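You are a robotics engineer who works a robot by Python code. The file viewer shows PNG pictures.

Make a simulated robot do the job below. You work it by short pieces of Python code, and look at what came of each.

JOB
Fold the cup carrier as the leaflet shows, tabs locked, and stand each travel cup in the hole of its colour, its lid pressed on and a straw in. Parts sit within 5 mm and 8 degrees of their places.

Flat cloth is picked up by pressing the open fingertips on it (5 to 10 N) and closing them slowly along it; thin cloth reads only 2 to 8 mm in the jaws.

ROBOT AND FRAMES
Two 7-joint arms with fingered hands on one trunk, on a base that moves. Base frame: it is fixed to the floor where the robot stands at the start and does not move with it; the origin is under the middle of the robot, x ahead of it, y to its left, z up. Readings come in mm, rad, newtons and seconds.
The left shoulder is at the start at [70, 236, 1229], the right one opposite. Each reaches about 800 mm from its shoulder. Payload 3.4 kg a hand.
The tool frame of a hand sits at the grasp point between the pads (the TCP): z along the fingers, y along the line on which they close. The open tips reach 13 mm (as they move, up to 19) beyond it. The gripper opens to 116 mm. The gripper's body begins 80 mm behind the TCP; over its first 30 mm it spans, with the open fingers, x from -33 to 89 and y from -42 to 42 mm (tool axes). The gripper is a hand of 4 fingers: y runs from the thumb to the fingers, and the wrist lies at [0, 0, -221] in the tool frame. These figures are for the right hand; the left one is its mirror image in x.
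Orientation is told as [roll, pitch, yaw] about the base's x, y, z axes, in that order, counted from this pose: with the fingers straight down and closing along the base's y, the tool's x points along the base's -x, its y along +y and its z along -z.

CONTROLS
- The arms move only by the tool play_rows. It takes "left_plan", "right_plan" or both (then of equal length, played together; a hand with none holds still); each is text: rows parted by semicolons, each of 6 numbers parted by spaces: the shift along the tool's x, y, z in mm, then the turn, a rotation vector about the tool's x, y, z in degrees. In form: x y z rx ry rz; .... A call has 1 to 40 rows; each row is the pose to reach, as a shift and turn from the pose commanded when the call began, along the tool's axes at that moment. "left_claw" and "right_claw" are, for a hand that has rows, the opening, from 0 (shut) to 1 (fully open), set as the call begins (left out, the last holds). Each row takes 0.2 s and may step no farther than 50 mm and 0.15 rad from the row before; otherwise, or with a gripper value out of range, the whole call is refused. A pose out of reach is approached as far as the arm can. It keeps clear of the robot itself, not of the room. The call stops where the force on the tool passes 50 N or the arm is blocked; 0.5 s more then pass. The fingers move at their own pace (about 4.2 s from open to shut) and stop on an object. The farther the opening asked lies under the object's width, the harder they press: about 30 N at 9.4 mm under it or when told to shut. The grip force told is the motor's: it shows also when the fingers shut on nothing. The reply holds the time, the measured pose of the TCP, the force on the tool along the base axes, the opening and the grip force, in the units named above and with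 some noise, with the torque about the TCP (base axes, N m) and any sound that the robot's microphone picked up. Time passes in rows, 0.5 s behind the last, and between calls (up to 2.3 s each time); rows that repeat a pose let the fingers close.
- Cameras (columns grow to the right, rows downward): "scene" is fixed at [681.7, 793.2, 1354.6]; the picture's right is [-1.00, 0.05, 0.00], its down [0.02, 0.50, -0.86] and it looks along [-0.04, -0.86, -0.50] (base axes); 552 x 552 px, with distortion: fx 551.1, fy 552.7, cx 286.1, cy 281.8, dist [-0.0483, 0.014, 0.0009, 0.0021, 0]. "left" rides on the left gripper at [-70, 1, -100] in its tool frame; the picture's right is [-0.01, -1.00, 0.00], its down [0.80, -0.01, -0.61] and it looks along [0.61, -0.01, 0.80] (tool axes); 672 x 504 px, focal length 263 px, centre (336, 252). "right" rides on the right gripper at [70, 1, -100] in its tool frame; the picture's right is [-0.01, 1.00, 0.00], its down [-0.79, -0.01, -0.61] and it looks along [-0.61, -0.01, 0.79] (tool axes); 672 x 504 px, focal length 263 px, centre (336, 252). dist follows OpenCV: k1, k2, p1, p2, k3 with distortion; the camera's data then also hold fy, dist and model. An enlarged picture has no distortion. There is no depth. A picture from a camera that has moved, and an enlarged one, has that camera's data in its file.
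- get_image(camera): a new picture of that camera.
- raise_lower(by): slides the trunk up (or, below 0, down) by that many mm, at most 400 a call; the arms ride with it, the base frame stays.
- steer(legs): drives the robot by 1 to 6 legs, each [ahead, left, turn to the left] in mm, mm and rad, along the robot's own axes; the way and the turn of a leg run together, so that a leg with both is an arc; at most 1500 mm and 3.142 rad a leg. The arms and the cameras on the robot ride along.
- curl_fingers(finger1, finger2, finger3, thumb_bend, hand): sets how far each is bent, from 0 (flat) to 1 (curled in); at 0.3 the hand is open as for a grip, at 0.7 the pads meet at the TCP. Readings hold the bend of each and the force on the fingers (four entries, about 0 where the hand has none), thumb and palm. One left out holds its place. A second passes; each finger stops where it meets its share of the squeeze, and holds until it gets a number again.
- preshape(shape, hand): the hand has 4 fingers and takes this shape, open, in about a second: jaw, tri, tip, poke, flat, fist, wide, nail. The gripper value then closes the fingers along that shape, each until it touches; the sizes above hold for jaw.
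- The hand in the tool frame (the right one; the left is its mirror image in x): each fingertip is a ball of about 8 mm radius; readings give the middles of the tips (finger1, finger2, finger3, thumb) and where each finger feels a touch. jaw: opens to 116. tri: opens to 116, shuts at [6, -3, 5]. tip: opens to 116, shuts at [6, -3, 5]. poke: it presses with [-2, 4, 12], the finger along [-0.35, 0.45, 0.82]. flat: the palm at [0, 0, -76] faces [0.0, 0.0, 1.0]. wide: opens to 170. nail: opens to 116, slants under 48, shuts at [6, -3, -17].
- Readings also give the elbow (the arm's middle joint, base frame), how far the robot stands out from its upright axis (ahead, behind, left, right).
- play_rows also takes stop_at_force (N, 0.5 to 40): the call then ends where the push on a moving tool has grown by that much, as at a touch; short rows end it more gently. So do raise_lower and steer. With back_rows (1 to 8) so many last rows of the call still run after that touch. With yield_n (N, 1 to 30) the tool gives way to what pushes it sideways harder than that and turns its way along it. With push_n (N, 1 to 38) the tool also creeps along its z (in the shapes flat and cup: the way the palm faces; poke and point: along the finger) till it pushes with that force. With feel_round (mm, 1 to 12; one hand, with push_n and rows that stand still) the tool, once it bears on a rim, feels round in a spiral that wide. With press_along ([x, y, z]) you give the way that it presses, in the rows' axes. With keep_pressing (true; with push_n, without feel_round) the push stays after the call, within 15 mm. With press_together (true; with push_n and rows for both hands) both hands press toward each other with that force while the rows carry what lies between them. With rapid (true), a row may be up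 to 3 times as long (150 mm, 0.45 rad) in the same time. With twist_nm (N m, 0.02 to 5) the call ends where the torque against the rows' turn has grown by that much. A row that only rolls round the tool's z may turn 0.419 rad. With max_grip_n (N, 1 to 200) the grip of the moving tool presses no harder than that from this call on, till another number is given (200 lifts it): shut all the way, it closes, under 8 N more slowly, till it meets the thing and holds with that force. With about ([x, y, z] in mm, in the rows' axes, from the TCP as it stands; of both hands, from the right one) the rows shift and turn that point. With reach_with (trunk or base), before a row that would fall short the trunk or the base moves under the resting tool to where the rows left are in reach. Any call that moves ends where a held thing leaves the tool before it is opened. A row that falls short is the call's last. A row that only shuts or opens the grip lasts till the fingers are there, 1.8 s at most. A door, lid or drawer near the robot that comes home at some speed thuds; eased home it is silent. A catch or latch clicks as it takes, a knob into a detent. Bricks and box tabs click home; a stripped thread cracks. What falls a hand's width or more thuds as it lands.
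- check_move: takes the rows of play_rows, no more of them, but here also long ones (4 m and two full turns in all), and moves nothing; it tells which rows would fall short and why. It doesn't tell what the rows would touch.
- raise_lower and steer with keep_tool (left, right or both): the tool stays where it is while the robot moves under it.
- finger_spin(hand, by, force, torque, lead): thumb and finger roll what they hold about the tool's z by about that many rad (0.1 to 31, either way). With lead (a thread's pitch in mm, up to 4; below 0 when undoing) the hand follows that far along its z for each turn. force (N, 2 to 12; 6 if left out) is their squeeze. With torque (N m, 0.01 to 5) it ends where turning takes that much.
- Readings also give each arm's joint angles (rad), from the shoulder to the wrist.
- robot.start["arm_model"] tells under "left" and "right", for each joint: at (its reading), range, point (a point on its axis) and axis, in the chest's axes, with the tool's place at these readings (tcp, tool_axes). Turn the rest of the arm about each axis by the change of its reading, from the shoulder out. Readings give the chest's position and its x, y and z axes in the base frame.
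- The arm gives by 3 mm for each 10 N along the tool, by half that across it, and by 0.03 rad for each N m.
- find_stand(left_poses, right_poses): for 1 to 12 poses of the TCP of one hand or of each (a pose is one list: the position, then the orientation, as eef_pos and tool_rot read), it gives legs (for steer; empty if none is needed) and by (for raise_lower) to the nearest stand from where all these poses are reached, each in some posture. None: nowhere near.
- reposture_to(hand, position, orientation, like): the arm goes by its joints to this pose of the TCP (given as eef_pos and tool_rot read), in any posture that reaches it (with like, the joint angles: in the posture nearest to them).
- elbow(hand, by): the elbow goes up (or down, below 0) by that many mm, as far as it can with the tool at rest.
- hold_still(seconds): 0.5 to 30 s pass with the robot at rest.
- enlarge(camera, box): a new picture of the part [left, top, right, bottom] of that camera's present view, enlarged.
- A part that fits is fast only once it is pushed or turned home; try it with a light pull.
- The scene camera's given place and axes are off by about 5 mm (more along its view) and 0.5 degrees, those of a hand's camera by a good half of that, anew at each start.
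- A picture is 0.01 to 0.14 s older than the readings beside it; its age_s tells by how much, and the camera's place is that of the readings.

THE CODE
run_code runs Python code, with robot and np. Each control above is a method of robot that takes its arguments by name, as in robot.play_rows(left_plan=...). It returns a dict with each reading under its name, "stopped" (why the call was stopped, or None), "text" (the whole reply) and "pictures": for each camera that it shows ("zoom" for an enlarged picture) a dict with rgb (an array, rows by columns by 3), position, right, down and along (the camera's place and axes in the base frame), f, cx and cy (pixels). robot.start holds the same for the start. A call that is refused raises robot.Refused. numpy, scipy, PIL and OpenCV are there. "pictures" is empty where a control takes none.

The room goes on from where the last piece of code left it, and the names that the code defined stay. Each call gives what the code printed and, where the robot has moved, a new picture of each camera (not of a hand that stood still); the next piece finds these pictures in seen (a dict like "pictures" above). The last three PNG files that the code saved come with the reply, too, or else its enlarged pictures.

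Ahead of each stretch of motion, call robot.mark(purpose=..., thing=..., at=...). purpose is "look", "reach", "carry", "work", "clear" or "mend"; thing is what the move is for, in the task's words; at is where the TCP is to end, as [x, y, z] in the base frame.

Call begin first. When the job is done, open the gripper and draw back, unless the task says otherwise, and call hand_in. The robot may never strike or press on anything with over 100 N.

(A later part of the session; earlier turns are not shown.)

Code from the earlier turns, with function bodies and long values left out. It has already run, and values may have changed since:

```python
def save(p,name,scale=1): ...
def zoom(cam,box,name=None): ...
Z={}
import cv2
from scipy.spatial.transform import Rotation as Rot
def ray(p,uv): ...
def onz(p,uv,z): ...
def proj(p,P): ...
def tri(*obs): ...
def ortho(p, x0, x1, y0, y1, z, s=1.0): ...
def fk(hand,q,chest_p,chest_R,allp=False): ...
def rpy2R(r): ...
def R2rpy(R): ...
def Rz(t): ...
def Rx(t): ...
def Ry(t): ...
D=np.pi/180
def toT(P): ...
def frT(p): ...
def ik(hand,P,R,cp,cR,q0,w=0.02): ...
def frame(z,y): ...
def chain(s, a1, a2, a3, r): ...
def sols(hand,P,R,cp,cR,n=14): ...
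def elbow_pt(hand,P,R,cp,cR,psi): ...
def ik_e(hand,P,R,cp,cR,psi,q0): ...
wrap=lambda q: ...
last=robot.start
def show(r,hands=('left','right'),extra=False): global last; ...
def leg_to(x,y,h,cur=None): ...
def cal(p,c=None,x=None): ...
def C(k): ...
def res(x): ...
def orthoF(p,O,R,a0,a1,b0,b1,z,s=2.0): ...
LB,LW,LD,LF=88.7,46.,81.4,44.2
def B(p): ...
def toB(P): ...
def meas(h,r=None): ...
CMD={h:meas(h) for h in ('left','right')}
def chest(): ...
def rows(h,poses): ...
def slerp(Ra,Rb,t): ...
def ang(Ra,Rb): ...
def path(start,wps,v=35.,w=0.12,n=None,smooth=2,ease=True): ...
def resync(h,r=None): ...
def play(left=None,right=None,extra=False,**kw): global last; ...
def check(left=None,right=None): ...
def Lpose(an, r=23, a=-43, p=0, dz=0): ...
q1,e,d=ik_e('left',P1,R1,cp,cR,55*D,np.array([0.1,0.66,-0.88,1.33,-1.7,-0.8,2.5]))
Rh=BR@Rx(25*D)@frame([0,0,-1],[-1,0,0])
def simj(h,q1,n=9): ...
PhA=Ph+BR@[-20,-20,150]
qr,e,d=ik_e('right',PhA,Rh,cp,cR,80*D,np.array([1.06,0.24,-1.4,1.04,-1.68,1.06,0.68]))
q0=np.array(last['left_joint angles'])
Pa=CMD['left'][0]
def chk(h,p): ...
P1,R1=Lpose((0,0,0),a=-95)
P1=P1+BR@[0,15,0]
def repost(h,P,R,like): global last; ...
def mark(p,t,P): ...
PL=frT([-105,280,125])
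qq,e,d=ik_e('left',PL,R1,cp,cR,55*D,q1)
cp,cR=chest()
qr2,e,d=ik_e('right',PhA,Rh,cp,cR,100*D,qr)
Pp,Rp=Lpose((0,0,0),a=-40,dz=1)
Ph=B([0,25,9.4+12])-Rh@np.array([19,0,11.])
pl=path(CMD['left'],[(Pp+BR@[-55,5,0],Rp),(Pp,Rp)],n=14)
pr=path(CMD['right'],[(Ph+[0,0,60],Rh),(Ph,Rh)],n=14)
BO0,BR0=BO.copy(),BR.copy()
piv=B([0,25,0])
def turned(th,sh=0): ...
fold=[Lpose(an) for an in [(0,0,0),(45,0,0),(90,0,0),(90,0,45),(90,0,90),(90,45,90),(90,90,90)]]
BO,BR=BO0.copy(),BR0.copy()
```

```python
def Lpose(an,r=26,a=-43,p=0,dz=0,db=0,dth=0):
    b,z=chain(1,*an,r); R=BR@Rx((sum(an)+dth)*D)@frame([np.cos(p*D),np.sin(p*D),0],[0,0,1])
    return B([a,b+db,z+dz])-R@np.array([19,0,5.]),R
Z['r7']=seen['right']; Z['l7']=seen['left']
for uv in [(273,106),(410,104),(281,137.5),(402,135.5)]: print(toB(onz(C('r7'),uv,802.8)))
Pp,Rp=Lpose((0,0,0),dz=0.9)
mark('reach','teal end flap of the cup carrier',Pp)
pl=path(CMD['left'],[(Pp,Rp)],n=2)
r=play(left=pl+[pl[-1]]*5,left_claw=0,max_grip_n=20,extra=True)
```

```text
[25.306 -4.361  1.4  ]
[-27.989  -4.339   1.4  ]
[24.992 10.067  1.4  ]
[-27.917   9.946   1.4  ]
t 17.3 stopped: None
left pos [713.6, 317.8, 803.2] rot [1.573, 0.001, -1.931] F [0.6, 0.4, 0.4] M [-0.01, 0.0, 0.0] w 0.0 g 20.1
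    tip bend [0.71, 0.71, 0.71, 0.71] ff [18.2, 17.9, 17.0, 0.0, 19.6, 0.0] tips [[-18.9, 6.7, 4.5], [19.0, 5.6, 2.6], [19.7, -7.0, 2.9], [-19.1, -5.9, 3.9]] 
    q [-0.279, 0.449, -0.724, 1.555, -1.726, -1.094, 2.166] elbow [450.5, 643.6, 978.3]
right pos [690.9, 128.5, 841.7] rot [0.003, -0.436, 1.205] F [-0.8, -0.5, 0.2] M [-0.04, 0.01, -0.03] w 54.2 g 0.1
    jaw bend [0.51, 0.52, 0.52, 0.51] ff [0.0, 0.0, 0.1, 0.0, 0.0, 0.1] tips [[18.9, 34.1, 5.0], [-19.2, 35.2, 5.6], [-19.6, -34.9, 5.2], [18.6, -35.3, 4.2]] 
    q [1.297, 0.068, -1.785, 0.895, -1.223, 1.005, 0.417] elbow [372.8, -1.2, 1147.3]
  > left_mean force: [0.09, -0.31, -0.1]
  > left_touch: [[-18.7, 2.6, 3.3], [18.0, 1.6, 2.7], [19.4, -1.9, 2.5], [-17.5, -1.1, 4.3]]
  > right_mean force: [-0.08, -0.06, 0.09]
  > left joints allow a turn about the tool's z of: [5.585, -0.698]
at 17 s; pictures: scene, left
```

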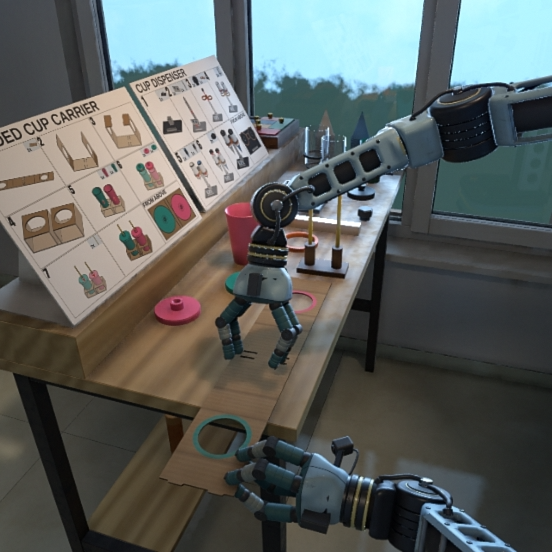

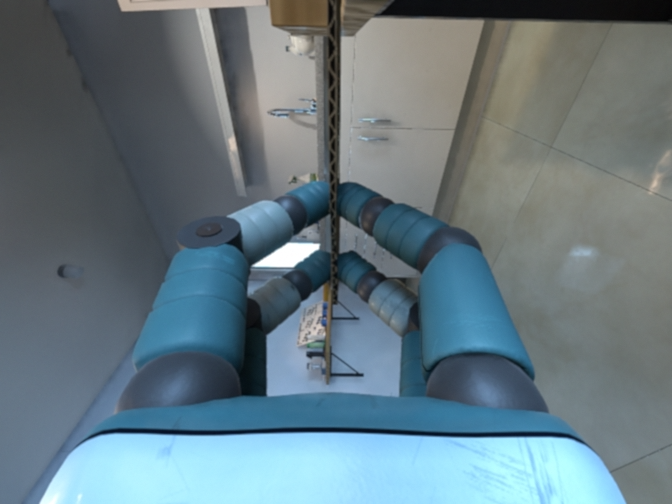

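```python
def about(pose,piv,Rm): return piv+Rm@(pose[0]-piv),Rm@pose[1]
ts=np.linspace(0,1,9)[1:]
pl=[about(CMD['left'],piv,Rz(-14.5*D*t)) for t in ts]
pr=[about(CMD['right'],piv,Rz(-14.5*D*t)) for t in ts]
pr=[(P+np.array([0,0,-9*t]),R) for (P,R),t in zip(pr,ts)]
mark('work','cup carrier blank: swing the pink flap over the table edge',pl[-1][0])
r=play(left=pl,right=pr,stop_at_force=6)
if not r['stopped']:
    BO,BR=turned(-14.5)
    P,R=CMD['right']
    mark('reach','base of the cup carrier, to hold it down',P-[0,0,9])
    r=play(right=[(P-[0,0,2*k],R) for k in range(1,9)],stop_at_force=3,extra=True)
    P,R=meas('right'); print([toB(P+R@t) for t in r['right_fingertips']])
```

```text
t 20.0 stopped: None
left pos [764.1, 305.4, 801.6] rot [1.569, -0.001, -2.184] F [-0.5, -0.1, 0.2] M [0.01, 0.0, 0.01] w 0.0 g 19.8
right pos [694.5, 128.6, 830.5] rot [0.002, -0.433, 0.955] F [0.2, -0.3, 0.3] M [0.0, -0.02, -0.01] w 54.2 g 0.1
  > left_touch: [[-19.5, 2.3, 3.6], [17.8, 1.3, 3.4], [18.2, -2.0, 3.5], [-17.9, -0.7, 3.7]]
  > left joints allow a turn about the tool's z of: [5.934, -0.524]
  > right joints allow a turn about the tool's z of: [2.618, -3.665]
t 21.7 stopped: stopped in row 6 (right hand): the force on the tool changed by as much as was asked; the commanded pose now lies on the row's line, as far along as the tool got
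left pos [764.2, 305.5, 801.4] rot [1.569, -0.001, -2.186] F [-0.1, 0.8, 0.4] M [-0.01, -0.03, -0.03] w 0.0 g 19.2
    tip bend [0.71, 0.71, 0.71, 0.71] ff [18.7, 18.2, 17.2, 0.0, 20.1, 0.0] tips [[-18.9, 6.7, 4.5], [19.1, 7.1, 3.5], [19.7, -7.0, 2.9], [-18.8, -6.2, 4.5]] 
    q [-0.15, 0.641, -0.764, 1.504, -1.775, -0.881, 2.402] elbow [508.7, 657.2, 996.0]
right pos [695.4, 127.9, 824.7] rot [0.002, -0.431, 0.955] F [-0.6, -0.4, 2.1] M [-0.05, 0.01, -0.05] w 53.6 g 0.1
    jaw bend [0.51, 0.52, 0.52, 0.51] ff [0.3, 0.0, 0.0, 0.0, 1.2, 0.0] tips [[19.0, 35.6, 3.6], [-19.2, 35.2, 5.6], [-19.6, -34.9, 5.2], [18.6, -35.2, 5.1]] 
    q [1.302, 0.113, -1.854, 1.012, -1.304, 0.838, 0.756] elbow [369.9, -11.0, 1150.2]
  > left_touch: [[-19.6, 2.2, 3.7], [18.1, 1.2, 3.3], [19.5, -1.4, 3.2], [-19.1, -1.1, 3.9]]
  > right_touch: [[22.6, 37.7, 12.8], -, -, [23.0, -38.2, 14.2]]
  > right joints allow a turn about the tool's z of: [2.269, -3.665]
  > stopped in row 6 (right hand): the force on the tool changed by as much as was asked; the commanded pose now lies on the row's line, as far along as the tool got
[array([-36.333,  22.76 ,  12.156]), array([-35.948,  58.303,  26.297]), array([34.153, 58.579, 26.701]), array([34.463, 23.831, 10.832])]
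at 22 s; pictures: scene, right, left
```

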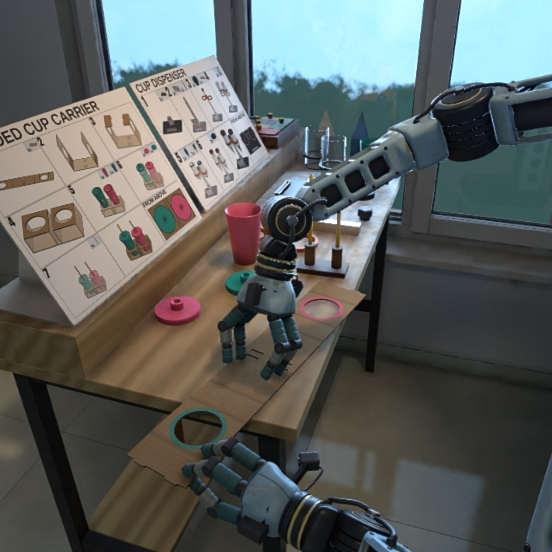

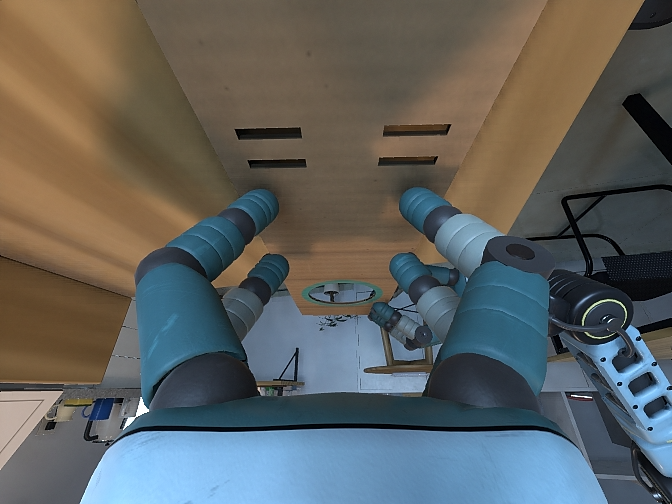

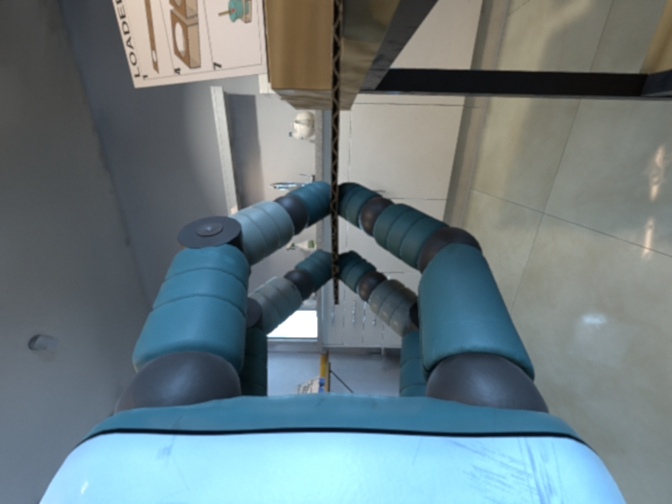

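```python
BO[2]=803.2
Z['r8']=seen['right']
for uv in [(268.5,133),(417,129.5),(277.5,163),(408,160.5)]: print(toB(onz(C('r8'),uv,804.7)))
P,R=CMD['right']; Phold=P-[0,0,3.5]
pl=[CMD['left']]+[Lpose((a,0,0),db=0.7) for a in (1,4,8,13,19,25,30,30,30,30)]
mark('work','teal wall of the cup carrier: fold up',Lpose((90,0,0))[0])
r=play(left=pl,right=[(Phold,R)],extra=True)
```

```text
[25.15  -5.316  1.5  ]
[-27.468  -5.926   1.5  ]
[24.808  8.631  1.5  ]
[-27.589   8.215   1.5  ]
t 24.1 stopped: None
left pos [753.8, 291.7, 870.4] rot [1.562, 0.53, -2.189] F [-1.3, -1.9, -4.2] M [0.11, -0.07, -0.02] w 0.0 g 20.0
    tip bend [0.71, 0.71, 0.71, 0.71] ff [17.8, 18.8, 16.4, 0.1, 22.2, 0.0] tips [[-18.9, 6.7, 4.5], [19.1, 7.1, 3.5], [19.7, -7.0, 2.9], [-18.8, -6.2, 4.5]] 
    q [-0.267, 0.691, -0.641, 1.829, -1.592, -0.799, 1.58] elbow [496.5, 678.8, 1009.9]
right pos [695.6, 128.3, 824.3] rot [0.004, -0.433, 0.958] F [0.1, 0.8, 8.1] M [-0.06, 0.09, 0.02] w 54.6 g 0.0
    jaw bend [0.51, 0.52, 0.52, 0.51] ff [4.7, 0.0, 0.0, 0.0, 3.9, 0.1] tips [[19.8, 35.5, 4.3], [-19.2, 35.2, 5.6], [-19.6, -34.9, 5.2], [19.1, -36.0, 3.3]] 
    q [1.299, 0.108, -1.852, 1.0, -1.3, 0.841, 0.745] elbow [368.4, -9.5, 1149.9]
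  > left_mean force: [-0.66, -2.27, -2.81]
  > left_touch: [[-17.5, 2.1, 3.7], [17.9, 1.3, 3.2], [19.4, -2.1, 2.6], [-18.9, -0.6, 3.9]]
  > right_mean force: [-0.47, 1.19, 8.55]
  > right_touch: [[22.6, 38.7, 13.5], -, -, [24.0, -38.5, 12.4]]
  > left joints allow a turn about the tool's z of: [5.236, -1.396]
  > right joints allow a turn about the tool's z of: [2.618, -3.665]
at 24 s; pictures: scene, left
```

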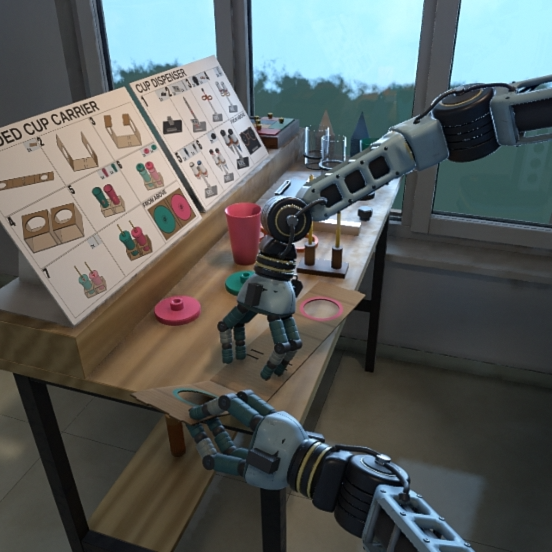

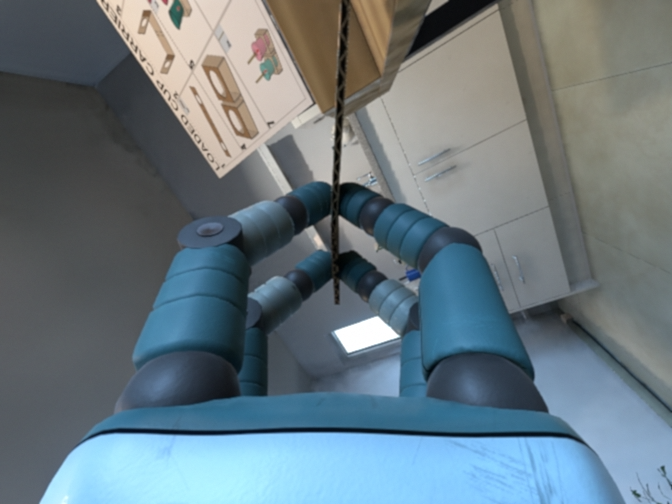

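```python
def gam(p,name,g=0.6,s=1.6):
    a=np.asarray(p['rgb'] if isinstance(p,dict) else p).astype(float); save(np.clip(255*(a/255)**g,0,255),name,s)
def chainpts(s,an,a):
    t=np.cumsum(an)*D; L=np.array([LW,LD,LF])
    b=np.r_[0,LB,LB+np.cumsum(L*np.cos(t))]*s; z=np.r_[0,0,np.cumsum(L*np.sin(t))]
    return np.array([B([a,bb,zz]) for bb,zz in zip(b,z)])
def overlay(p,c,sets,name,g=0.6,s=1.6):
    q=cal(p,c); a=np.clip(255*(np.asarray(p['rgb'])/255.)**g,0,255).astype(np.uint8)
    a=cv2.resize(a,None,fx=s,fy=s,interpolation=cv2.INTER_CUBIC)
    for pts in sets:
        for X in pts:
            if (X-q['position'])@q['along']>5:
                u,v=proj(q,X)*s
                if abs(u)<5000 and abs(v)<5000: cv2.circle(a,(int(round(u)),int(round(v))),2,(255,0,0),-1)
    save(a,name)
def FB(h):
    F=last.get(h+'_mean force',last[h+'_ft_force']); return BR.T@np.array(F),BR.T@np.array(last[h+'_moment'])
p=zoom('scene',[120,300,320,460]); overlay(p,'s',[chainpts(1,(30,0,0),a) for a in (-49.7,49.7)],'a.png')
p=robot.get_image(camera='right')['pictures']['right']; overlay(p,'r',[chainpts(1,(30,0,0),a) for a in (-49.7,49.7)],'b.png',1)
overlay(seen['left'],'l',[chainpts(1,(30,0,0),a) for a in (-49.7,)],'c.png',1)
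```

```text
at 24 s; pictures: a.png, b.png, c.png
```

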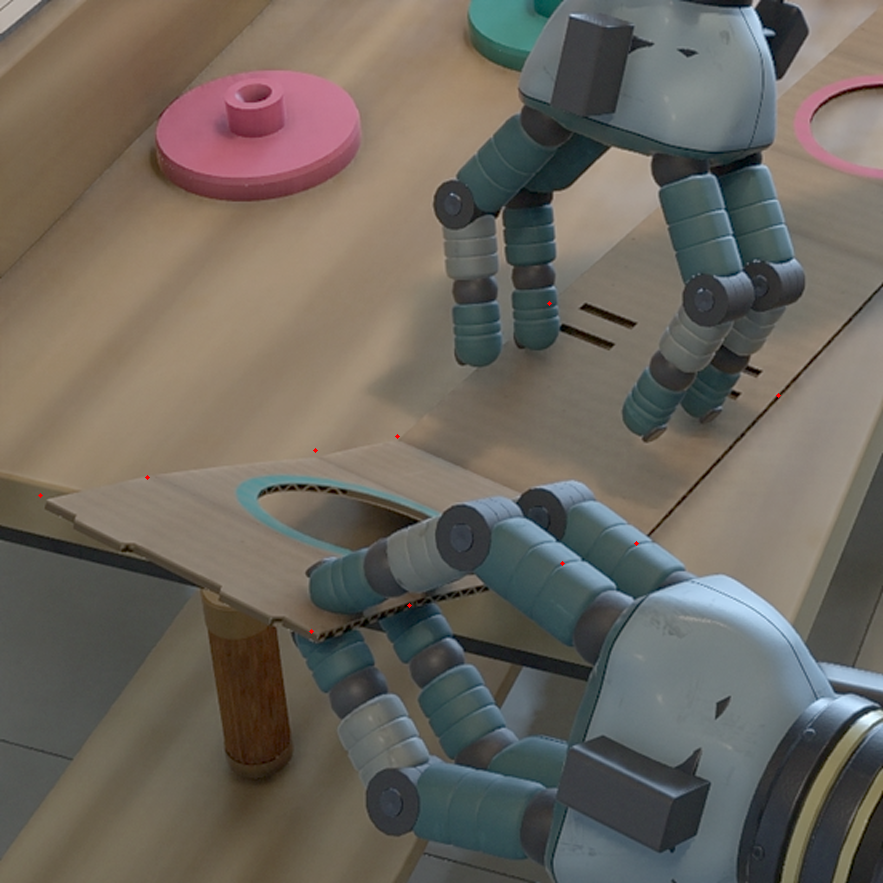

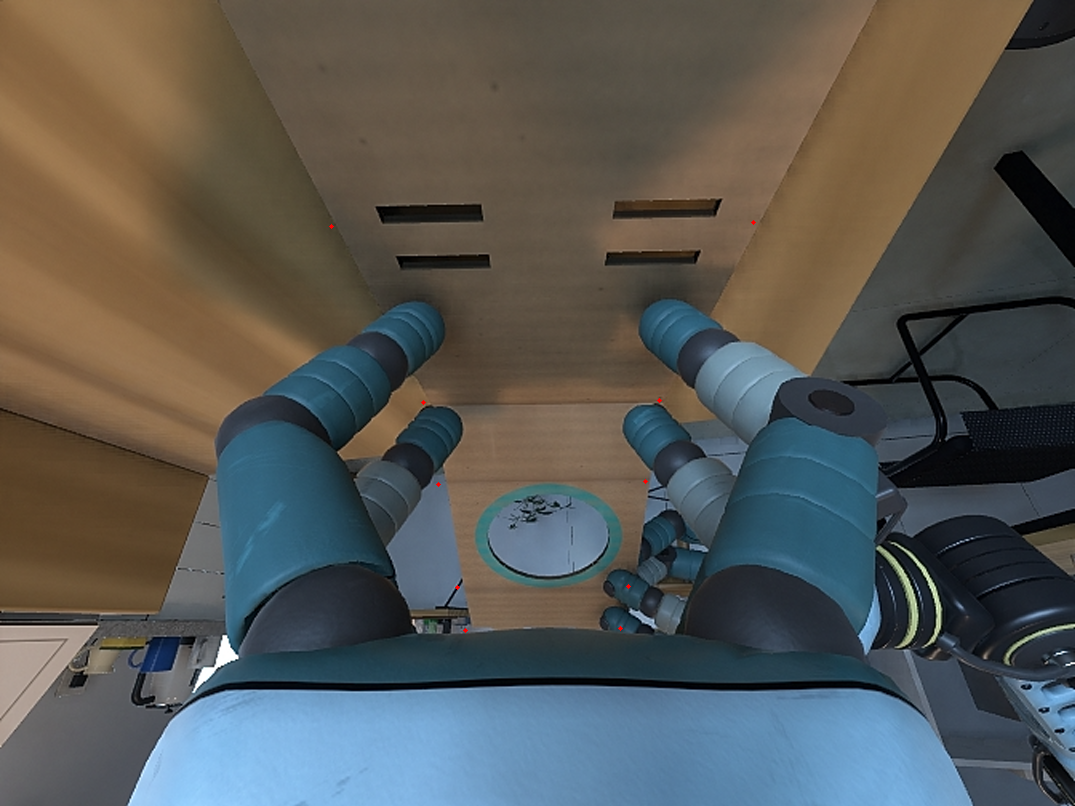

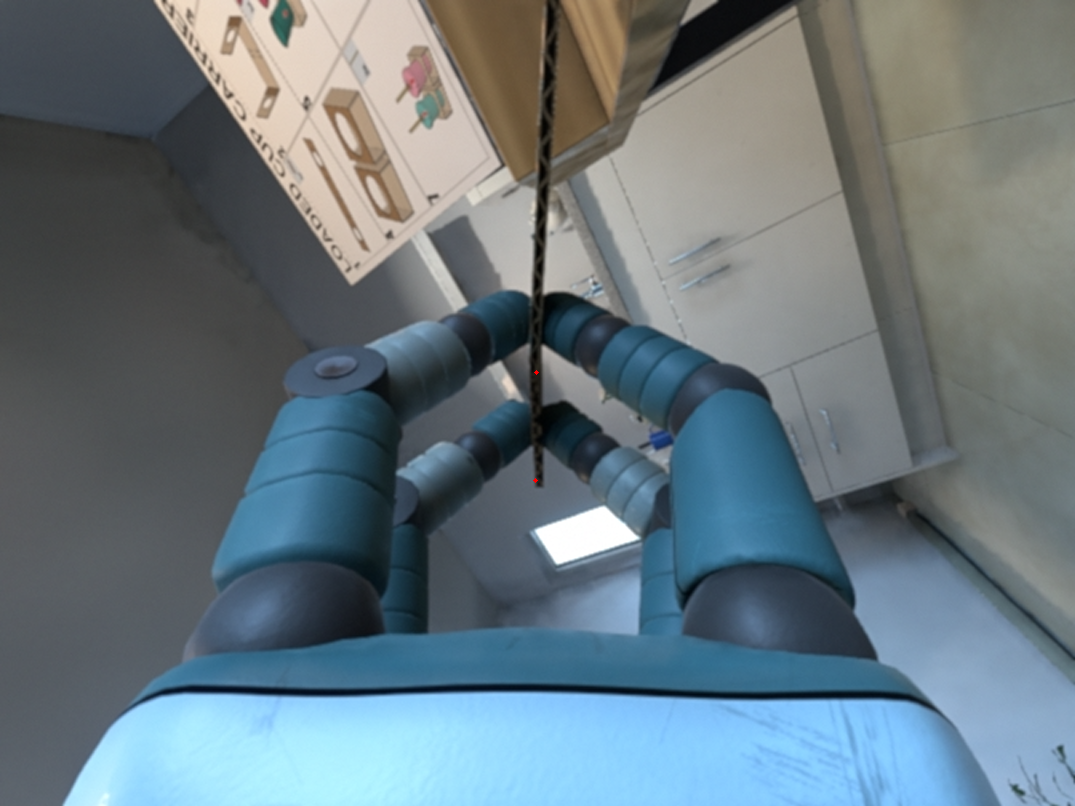

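```python
pl=[Lpose((a,0,0),db=0.7,dz=-0.5) for a in (33,39,46,53,60,67,74,81,87,93,97,100,100,100,100)]
r=play(left=pl,extra=True); print(FB('left'),FB('right'))
p=zoom('scene',[140,220,340,440]); overlay(p,'s',[chainpts(1,(100,0,0),a) for a in (-49.7,49.7)],'a.png')
```

```text
t 27.2 stopped: None
left pos [673.6, 177.5, 933.7] rot [-1.553, 1.389, 0.976] F [3.5, -0.1, -5.1] M [0.09, 0.04, 0.04] w 0.0 g 19.9
    tip bend [0.71, 0.71, 0.71, 0.71] ff [19.0, 17.7, 16.4, 0.0, 21.4, 0.0] tips [[-18.9, 6.7, 4.5], [18.9, 5.9, 3.9], [18.5, -6.0, 3.7], [-18.8, -6.2, 4.5]] 
    q [-0.15, 0.379, -0.819, 1.944, -1.435, -0.887, -0.173] elbow [462.0, 605.9, 967.2]
right pos [695.5, 128.3, 824.2] rot [0.002, -0.433, 0.958] F [-2.6, 2.0, 8.4] M [-0.09, 0.04, 0.05] w 54.1 g 0.0
    jaw bend [0.51, 0.52, 0.52, 0.51] ff [3.5, 0.0, 0.0, 0.0, 5.5, 0.0] tips [[19.1, 35.7, 4.5], [-19.2, 35.2, 5.6], [-19.6, -34.9, 5.2], [19.1, -36.0, 3.3]] 
    q [1.3, 0.11, -1.854, 1.005, -1.302, 0.84, 0.749] elbow [368.4, -9.5, 1149.9]
  > left_mean force: [2.71, 0.12, -4.86]
  > left_touch: [[-18.9, 2.2, 3.9], [17.0, 0.5, 3.3], [18.3, -1.9, 4.0], [-18.9, -1.3, 4.1]]
  > right_mean force: [-2.21, 1.24, 9.05]
  > right_touch: [[22.6, 39.5, 13.0], -, -, [23.0, -37.4, 12.9]]
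  > left joints allow a turn about the tool's z of: [2.967, -3.142]
(array([ 2.142,  1.664, -4.86 ]), array([0.05 , 0.085, 0.04 ])) (array([-2.52 , -0.265,  9.05 ]), array([-0.097, -0.019,  0.05 ]))
at 27 s; pictures: scene, left, a.png
```

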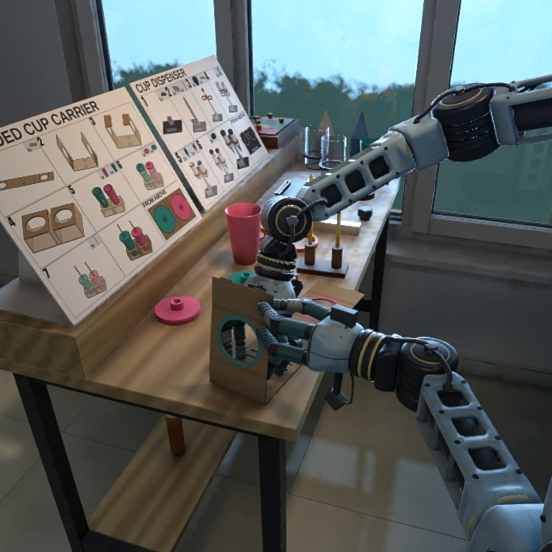

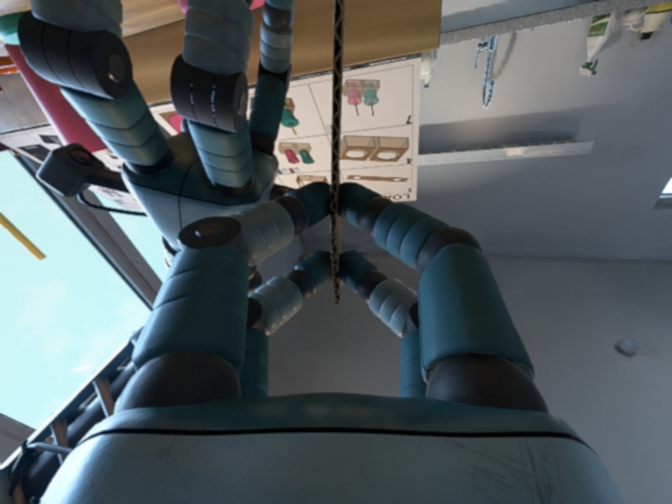

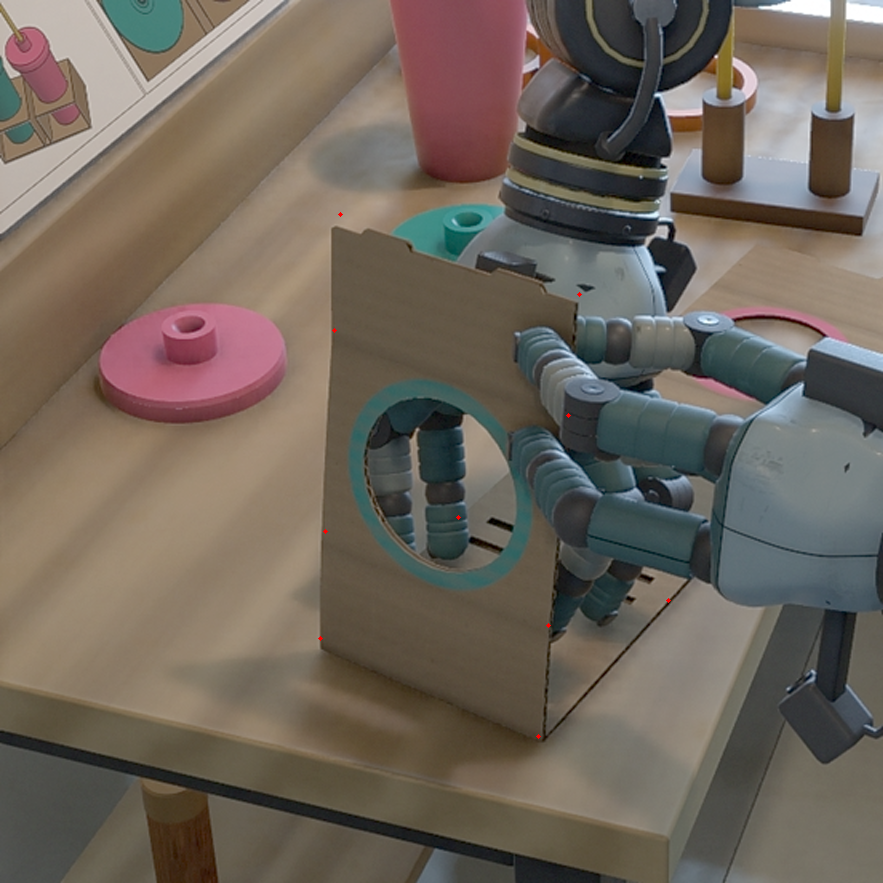

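```python
mark('clear','teal wall of the cup carrier',CMD['left'][0])
r=play(left=[CMD['left']]*8,left_claw=0.4,extra=True); print(FB('left'),FB('right'))
p=zoom('scene',[140,220,340,440]); overlay(p,'s',[chainpts(1,(t,0,0),49.7) for t in (100,90,80,70)],'a.png')
```

```text
t 30.4 stopped: None
left pos [672.0, 177.3, 935.3] rot [-1.563, 1.393, 0.963] F [0.2, 1.1, 0.2] M [-0.01, 0.01, 0.0] w 46.2 g 0.0
    tip bend [0.54, 0.54, 0.54, 0.54] ff [0.0, 0.0, 0.3, 0.1, 0.0, 0.0] tips [[-19.2, 31.2, 5.0], [19.2, 31.0, 4.2], [19.1, -31.7, 5.0], [-18.8, -30.7, 5.1]] 
    q [-0.152, 0.38, -0.819, 1.946, -1.436, -0.885, -0.164] elbow [466.5, 609.0, 967.8]
right pos [695.2, 127.9, 824.4] rot [0.002, -0.434, 0.957] F [-0.7, 1.0, 8.1] M [-0.01, 0.23, 0.03] w 54.2 g 0.1
    jaw bend [0.52, 0.52, 0.52, 0.51] ff [5.8, 0.1, 0.0, 0.0, 2.5, 0.1] tips [[19.2, 35.6, 4.3], [-19.2, 35.2, 5.6], [-19.6, -34.9, 5.2], [18.9, -36.2, 5.6]] 
    q [1.299, 0.106, -1.85, 0.997, -1.299, 0.843, 0.744] elbow [368.7, -8.9, 1147.3]
  > left_mean force: [0.37, 0.18, -0.77]
  > right_mean force: [-1.51, 0.98, 8.5]
  > right_touch: [[22.8, 37.0, 12.5], -, -, [23.1, -38.6, 13.1]]
  > left joints allow a turn about the tool's z of: [2.967, -3.142]
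(array([ 0.198,  0.361, -0.77 ]), array([-0.014,  0.002,  0.   ])) (array([-1.799, -0.073,  8.5  ]), array([-0.141,  0.182,  0.03 ]))
at 30 s; pictures: scene, left, a.png
```

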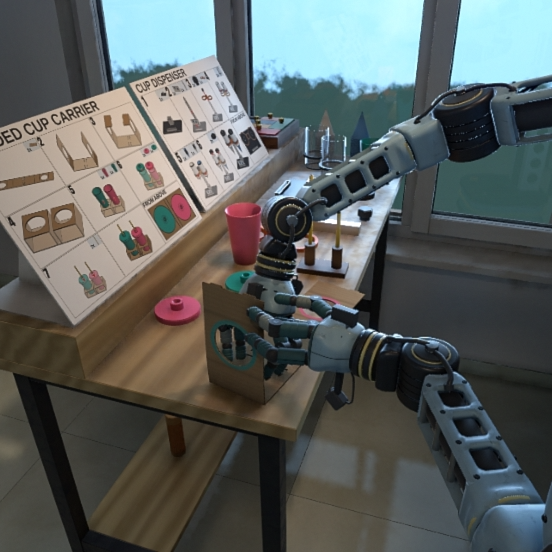

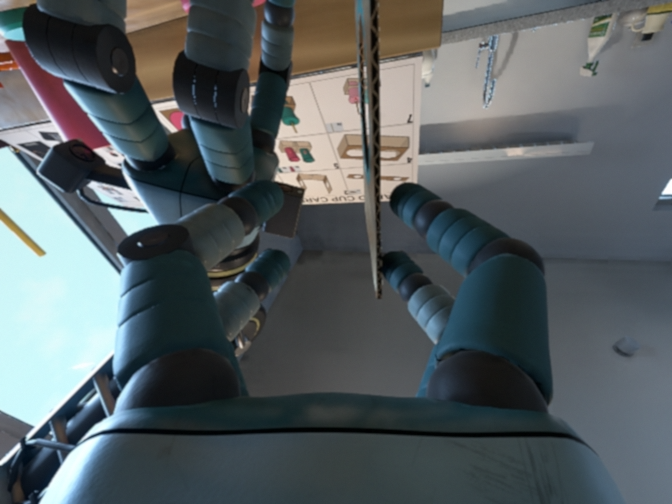

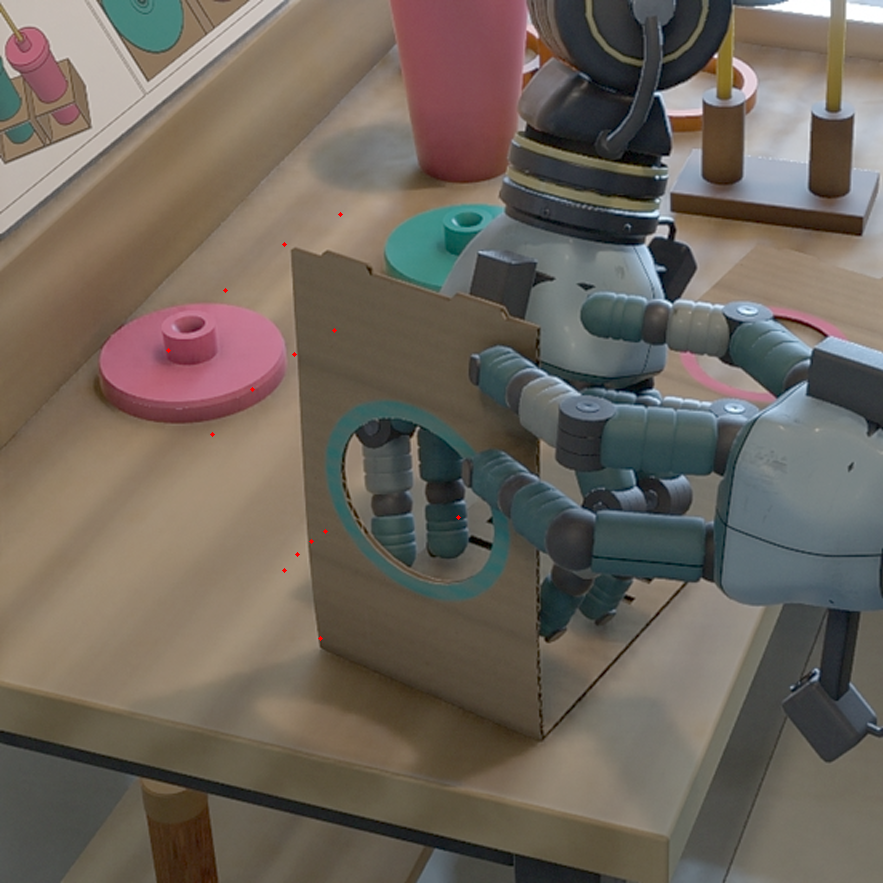

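```python
r=play(left=[CMD['left']]*10,left_claw=1.0,extra=True); print(FB('left'),FB('right'))
p=zoom('scene',[140,220,340,440]); overlay(p,'s',[chainpts(1,(t,0,0),49.7) for t in (100,90,80,70)],'a.png')
```

```text
t 33.2 stopped: None
left pos [672.3, 177.9, 935.0] rot [-1.561, 1.394, 0.965] F [0.3, 0.4, 0.3] M [0.02, 0.0, -0.03] w 115.0 g 0.0
    tip bend [0.29, 0.3, 0.3, 0.31] ff [0.0, 0.0, 0.2, 0.0, 0.0, 0.0] tips [[-18.6, 67.5, 4.2], [18.9, 65.7, 4.7], [18.6, -65.7, 4.9], [-19.2, -66.8, 3.7]] 
    q [-0.152, 0.384, -0.817, 1.946, -1.436, -0.883, -0.161] elbow [466.0, 609.4, 966.6]
right pos [694.6, 126.4, 824.3] rot [0.001, -0.43, 0.955] F [0.3, -0.3, 8.3] M [-0.06, 0.16, -0.05] w 55.2 g 0.1
    jaw bend [0.51, 0.51, 0.51, 0.51] ff [4.7, 0.1, 0.1, 0.0, 3.2, 0.1] tips [[18.1, 36.2, 5.1], [-19.8, 35.5, 5.1], [-19.6, -34.9, 5.2], [17.7, -35.8, 4.1]] 
    q [1.3, 0.108, -1.854, 1.0, -1.302, 0.84, 0.75] elbow [367.1, -11.2, 1147.3]
  > left_mean force: [0.9, 6.53, 3.81]
  > right_mean force: [-0.86, -5.22, 7.52]
  > right_touch: [[23.5, 39.2, 13.8], -, -, [23.3, -38.9, 12.9]]
  > left joints allow a turn about the tool's z of: [2.967, -3.142]
(array([-3.039,  5.849,  3.81 ]), array([ 0.016,  0.012, -0.03 ])) (array([ 2.315, -4.757,  7.52 ]), array([-0.141,  0.096, -0.05 ]))
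at 33 s; pictures: scene, left, a.png
```

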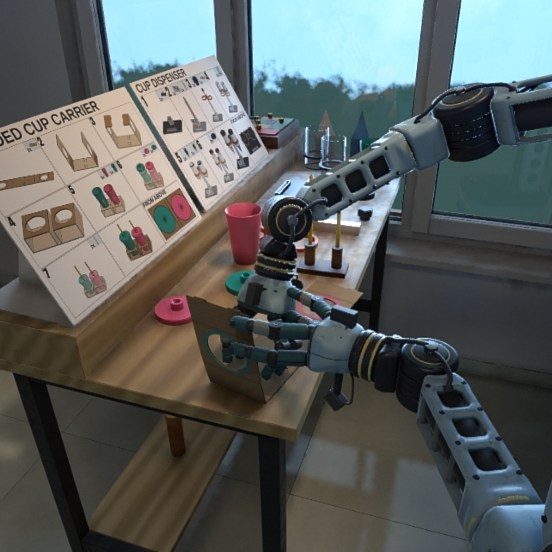

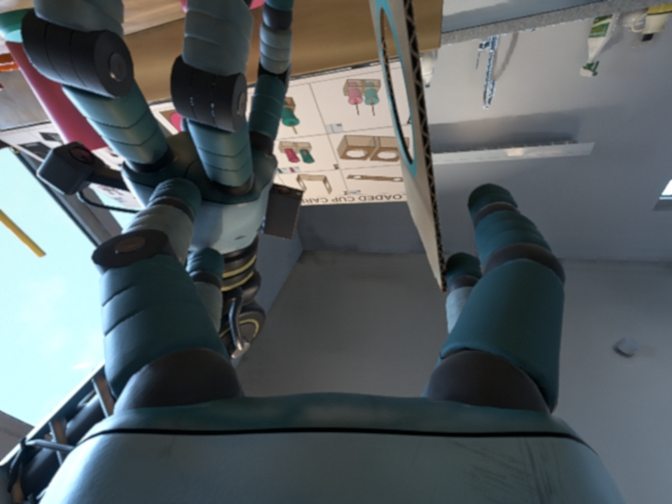

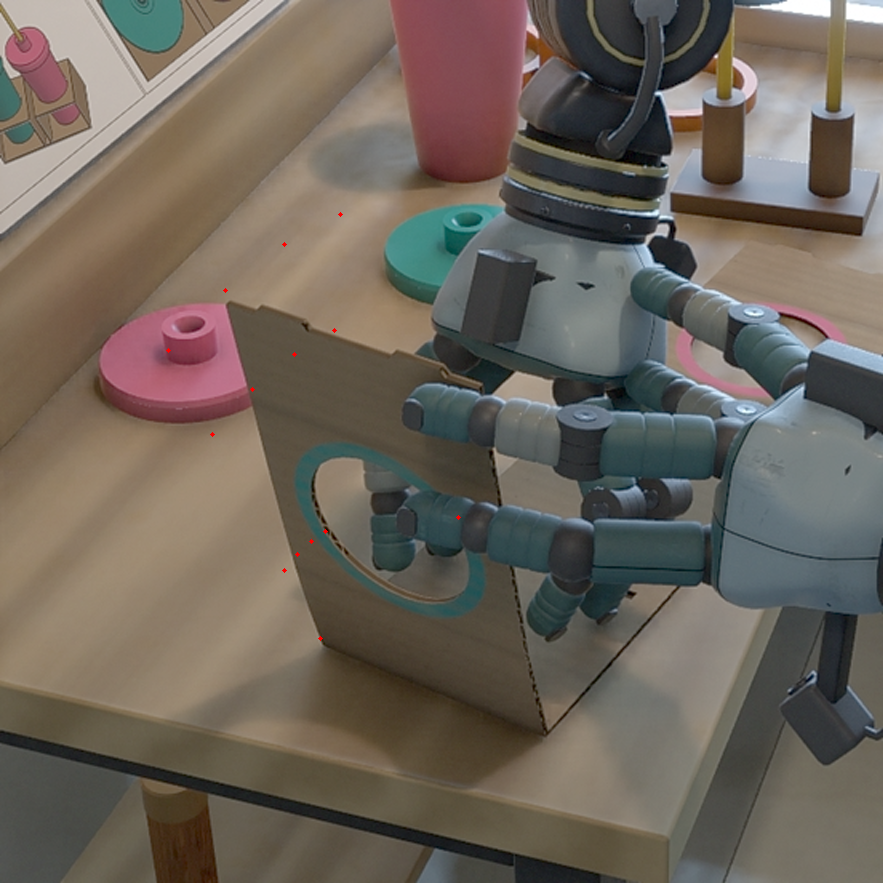

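```python
pl=[Lpose((a,0,0),db=0.7,dz=-0.5) for a in (97,92,86,80,76,75,75,75,75)]
mark('clear','teal wall of the cup carrier',pl[-1][0])
r=play(left=pl,extra=True); print(FB('left'),FB('right'))
p=zoom('scene',[140,220,340,440]); overlay(p,'s',[chainpts(1,(t,0,0),49.7) for t in (90,80,70,60,50)],'a.png')
```

```text
t 35.1 stopped: None
left pos [706.2, 225.1, 931.8] rot [1.562, 1.312, -2.196] F [1.0, 0.1, 0.8] M [0.01, 0.01, 0.0] w 115.5 g 0.1
    tip bend [0.3, 0.3, 0.3, 0.31] ff [0.1, 0.0, 0.1, 0.1, 0.1, 0.0] tips [[-19.1, 65.6, 5.5], [18.9, 65.7, 4.7], [18.4, -66.1, 5.3], [-19.2, -66.8, 3.7]] 
    q [-0.234, 0.534, -0.696, 2.018, -1.415, -0.817, 0.375] elbow [473.8, 653.0, 984.7]
right pos [694.9, 126.8, 824.3] rot [0.0, -0.433, 0.961] F [0.0, -0.5, 8.4] M [-0.13, 0.07, 0.06] w 54.6 g 0.0
    jaw bend [0.51, 0.51, 0.51, 0.51] ff [3.8, 0.0, 0.1, 0.0, 4.3, 0.0] tips [[18.1, 36.2, 5.1], [-19.8, 35.5, 5.1], [-19.6, -34.9, 5.2], [19.0, -36.8, 4.1]] 
    q [1.299, 0.108, -1.852, 1.0, -1.302, 0.84, 0.745] elbow [367.1, -11.2, 1147.3]
  > left_mean force: [-0.21, 0.14, 0.09]
  > right_mean force: [-0.05, -0.56, 8.04]
  > right_touch: [[23.5, 38.5, 13.8], -, -, [24.4, -39.1, 12.9]]
  > left joints allow a turn about the tool's z of: [3.491, -2.618]
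(array([-0.252, -0.007,  0.09 ]), array([0.002, 0.014, 0.   ])) (array([ 0.283, -0.486,  8.04 ]), array([-0.147, -0.018,  0.06 ]))
at 35 s; pictures: scene, left, a.png
```

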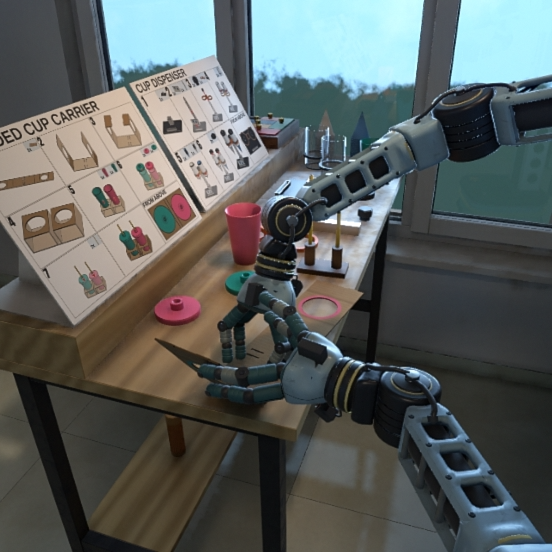

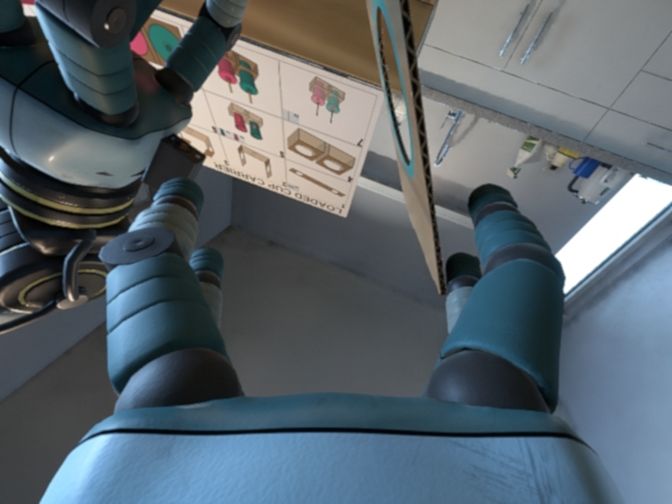

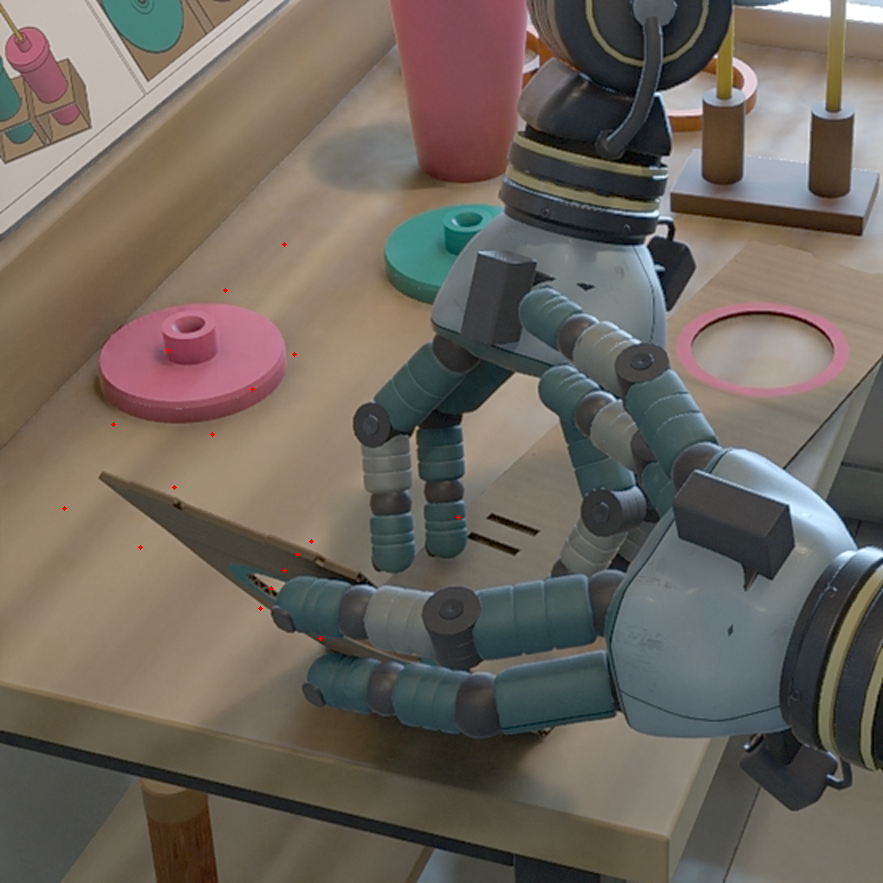

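```python
def rows(h,poses):
    P0,Rc=CMD[h]; out=[]; prev=np.zeros(3)
    for P,R in poses:
        rv=Rot.from_matrix(Rc.T@R).as_rotvec(); n=np.linalg.norm(rv)
        if n>1e-6:
            c=[rv,rv*(1-2*np.pi/n)]; rv=min(c,key=lambda x:np.linalg.norm(x-prev))
        prev=rv; out.append(' '.join('%.2f'%v for v in np.r_[Rc.T@(P-P0),rv/D]))
    return '; '.join(out)
lc=dict(position=np.array([-70,1,-100.]),right=np.array([-0.008,-1,0.]),down=np.array([0.795,-0.006,-0.606]),along=np.array([0.606,-0.005,0.795]),f=263.3,cx=336,cy=252)
def onx(uv,x):
    o,d=ray(cal(lc,'l'),uv); return (o+d*(x-o[0])/d[0]).round(1)
print('closed f1',[onx(u,-19) for u in [(165,415),(205,258),(288,213),(320,198)]])
print('closed th',[onx(u,-19) for u in [(500,410),(480,262),(378,212),(352,198)]])
print('open f1',[onx(u,-19) for u in [(175,415),(152,272),(175,212),(183,197)]])
print('open th',[onx(u,-19) for u in [(492,410),(522,275),(497,218),(490,202)]])
print('46 f1',[onx(u,-19) for u in [(160,268),(232,218),(268,198)]],[onx(u,-19) for u in [(508,270),(430,217),(406,200)]])
```

```text
closed f1 [array([-19. ,  32. , -80.7]), array([-19. ,  42.8, -35.2]), array([-19. ,  20.8,  -5. ]), array([-19. ,   8.4,   9.4])]
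closed th [array([-19. , -29.6, -79.4]), array([-19. , -45.1, -35.4]), array([-19. , -16.4,  -3. ]), array([-19. ,  -6.2,   9.9])]
open f1 [array([-19. ,  30.2, -80.7]), array([-19. ,  55.7, -42.2]), array([-19. ,  66.7,  -5.6]), array([-19. ,  69.9,   8.3])]
open th [array([-19. , -28.1, -79.4]), array([-19. , -55.2, -41.4]), array([-19. , -64.7,  -6.6]), array([-19. , -68.6,   8. ])]
46 f1 [array([-19. ,  54.3, -40.3]), array([-19. ,  42.3,  -9.8]), array([-19. ,  31.9,   8.6])] [array([-19. , -52.1, -39.2]), array([-19. , -37.2,  -6.6]), array([-19. , -30.6,   8.7])]
at 35 s; pictures: none, as the robot has not moved
```

```python
def seg(a,b,ra,rb,n=6): return [np.r_[np.array(a)*(1-t)+np.array(b)*t,ra*(1-t)+rb*t] for t in np.linspace(0,1,n)]
def handsph(h,pose,ys,zs=(5,5,5,5),parts=False):
    m=1 if h=='right' else -1; S=[]; lab=[]
    for i,(x,s) in enumerate([(19,1),(-19,1),(-19,-1),(19,-1)]):
        y=ys[i]; ky=np.interp(y,[-30,8,31,66,100],[30,44,53,56,66]); kz=-80+np.sqrt(47**2-(ky-29)**2)
        q=seg([m*x,s*29,-80],[m*x,s*ky,kz],11.5,11.5)+seg([m*x,s*ky,kz],[m*x,s*y,zs[i]],10.5,8,9); S+=q; lab+=['f%d'%(i+1)]*len(q)
    for x in (-18,0,18):
        for y in (-24,0,24):
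            q=seg([x,y,-95],[x*.8,y*.6,-135],19,19,3); S+=q; lab+=['body']*3
    q=seg([0,0,-160],[0,0,-225],36,45,4); S+=q; lab+=['wrist']*4
    q=seg([m*40,0,-110],[m*77,0,-108],12,20,3)+[np.array([-m*40,0,-110,18])]; S+=q; lab+=['cam']*4
    S=np.array(S); S[:,:3]=pose[0]+S[:,:3]@pose[1].T
    return S,np.array(lab)
def gap(A,Bb):
    (a,la),(b,lb)=A,Bb; d=np.linalg.norm(a[:,None,:3]-b[None,:,:3],axis=2)-a[:,None,3]-b[None,:,3]
    i,j=np.unravel_index(d.argmin(),d.shape); return round(float(d[i,j]),1),str(la[i]),str(lb[j])
def cardsph(s,an):
    S=[];lab=[]
    for a in np.linspace(-48.2,48.2,25):
        c=chainpts(s,an,a); c[-1]+= (c[-1]-c[-2])*2/LF
        for k,nm in zip((1,2,3),('wall','deck','flap')):
            q=seg(c[k],c[k+1],1.5,1.5,25); S+=q; lab+=[nm]*25
    return np.array(S),np.array(lab)
print('test brush',gap(handsph('left',Lpose((100,0,0)),[50]*4),handsph('right',meas('right'),[35]*4)))
def Rhold(b,a=0,tilt=25,dz=0):
    R=BR@Rx(tilt*D)@frame([0,0,-1],[-1,0,0]); return B([a,b,9.4+dz])-R@np.array([19,0,5.]),R
ans=[(90,0,0),(90,0,30),(90,0,60),(90,0,90),(90,0,115),(90,15,90),(90,30,90),(90,45,90),(90,60,90),(90,75,90),(90,90,90)]
for b,a,t in [(-65,0,25),(-72,5,25),(-70,5,35)]:
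    HR=handsph('right',Rhold(b,a,t),[35]*4); print(b,a,t,'cam height',(HR[0][HR[1]=='cam'][:,2]-HR[0][HR[1]=='cam'][:,3]).min()-802)
    print([gap(handsph('left',Lpose(an),[95,8,8,8],[-14,5,5,5]),HR) for an in ans])
    print([gap(cardsph(1,an),HR)[0] for an in ans])
print(chk('left',[Lpose(an) for an in ans]))
print(chk('right',[Rhold(-70,5,30)]))
```

```text
test brush (-5.4, 'f1', 'f2')
-65 0 25 cam height 68.50092075418092
[(44.1, 'f1', 'f2'), (42.4, 'f1', 'f2'), (71.5, 'f1', 'f2'), (94.5, 'f2', 'f2'), (103.0, 'f3', 'cam'), (82.0, 'f2', 'f2'), (62.8, 'f3', 'f2'), (37.3, 'f3', 'f2'), (13.6, 'f3', 'f2'), (7.9, 'f3', 'f2'), (9.3, 'f4', 'f2')]
[109.8, 109.5, 90.0, 83.7, 91.8, 67.6, 50.9, 34.4, 22.2, 19.4, 28.4]
-72 5 25 cam height 68.50092075418092
[(51.1, 'f1', 'f2'), (50.2, 'f1', 'f2'), (79.7, 'f1', 'f2'), (102.5, 'f2', 'f2'), (111.5, 'f3', 'cam'), (89.1, 'f2', 'f2'), (69.4, 'f3', 'f2'), (44.2, 'f3', 'f2'), (21.6, 'f3', 'f2'), (16.4, 'f3', 'f2'), (17.6, 'f4', 'f2')]
[116.8, 116.3, 96.9, 90.7, 98.5, 74.3, 57.0, 40.9, 28.8, 26.3, 35.4]
-70 5 35 cam height 49.89674769629539
[(56.9, 'f1', 'f2'), (53.4, 'f1', 'f2'), (80.3, 'f1', 'f2'), (106.0, 'f2', 'f2'), (116.3, 'f2', 'f2'), (93.8, 'f2', 'f2'), (75.8, 'f3', 'f2'), (49.7, 'f3', 'f2'), (27.3, 'f3', 'f2'), (19.5, 'f3', 'f2'), (22.1, 'f3', 'f2')]
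[118.1, 118.1, 117.4, 109.5, 103.8, 85.4, 63.1, 43.2, 27.8, 28.5, 36.7]
every row is in reach
every row is in reach
at 35 s; pictures: scene
```

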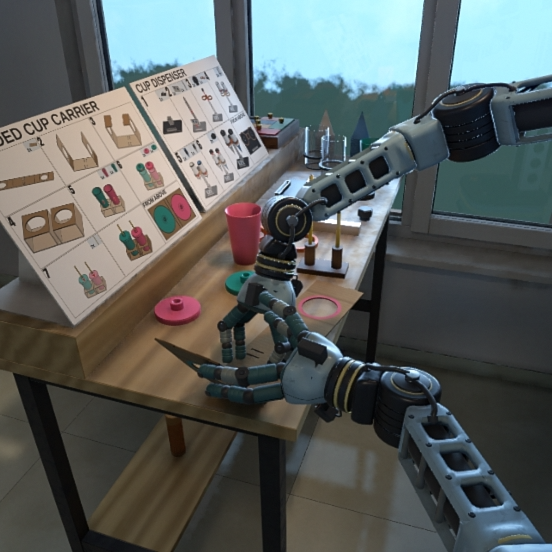

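```python
p=robot.get_image(camera='right')['pictures']['right']
save(orthoF(cal(p,'r'),BO,BR,-60,60,-50,100,1.5,6),'a.png')
def curl(h,**k):
    global last
    r=robot.curl_fingers(hand=h,**k); last=r; show(r,[h],True); return r
mark('reach','teal end flap of the cup carrier',CMD['left'][0])
r=curl('left',finger2=0.68,finger3=0.68,thumb_bend=0.66)
```

```text
t 36.5 stopped: None
left pos [706.0, 225.0, 931.7] rot [1.562, 1.312, -2.196] F [0.2, 0.3, 0.1] M [0.0, -0.01, -0.03] w 65.3 g 0.1
    fingers bend [0.3, 0.55, 0.55, 0.66] ff [0.0, 0.0, 0.0, 0.1, 0.4, 0.0] tips [[-19.1, 65.6, 5.5], [19.7, 26.7, 11.8], [19.2, -26.4, 10.4], [-19.2, -13.3, 5.2]] 
    q [-0.234, 0.532, -0.696, 2.016, -1.415, -0.817, 0.375] elbow [473.8, 653.0, 984.7]
  > left_mean force: [0.1, 0.01, -0.06]
  > left_touch: [-, -, -, [-17.7, -7.2, 5.8]]
  > right_mean force: [-0.27, -0.57, 8.63]
  > right_touch: [[22.9, 37.6, 14.7], -, -, [23.2, -37.6, 13.0]]
at 37 s; pictures: scene, left, a.png
```

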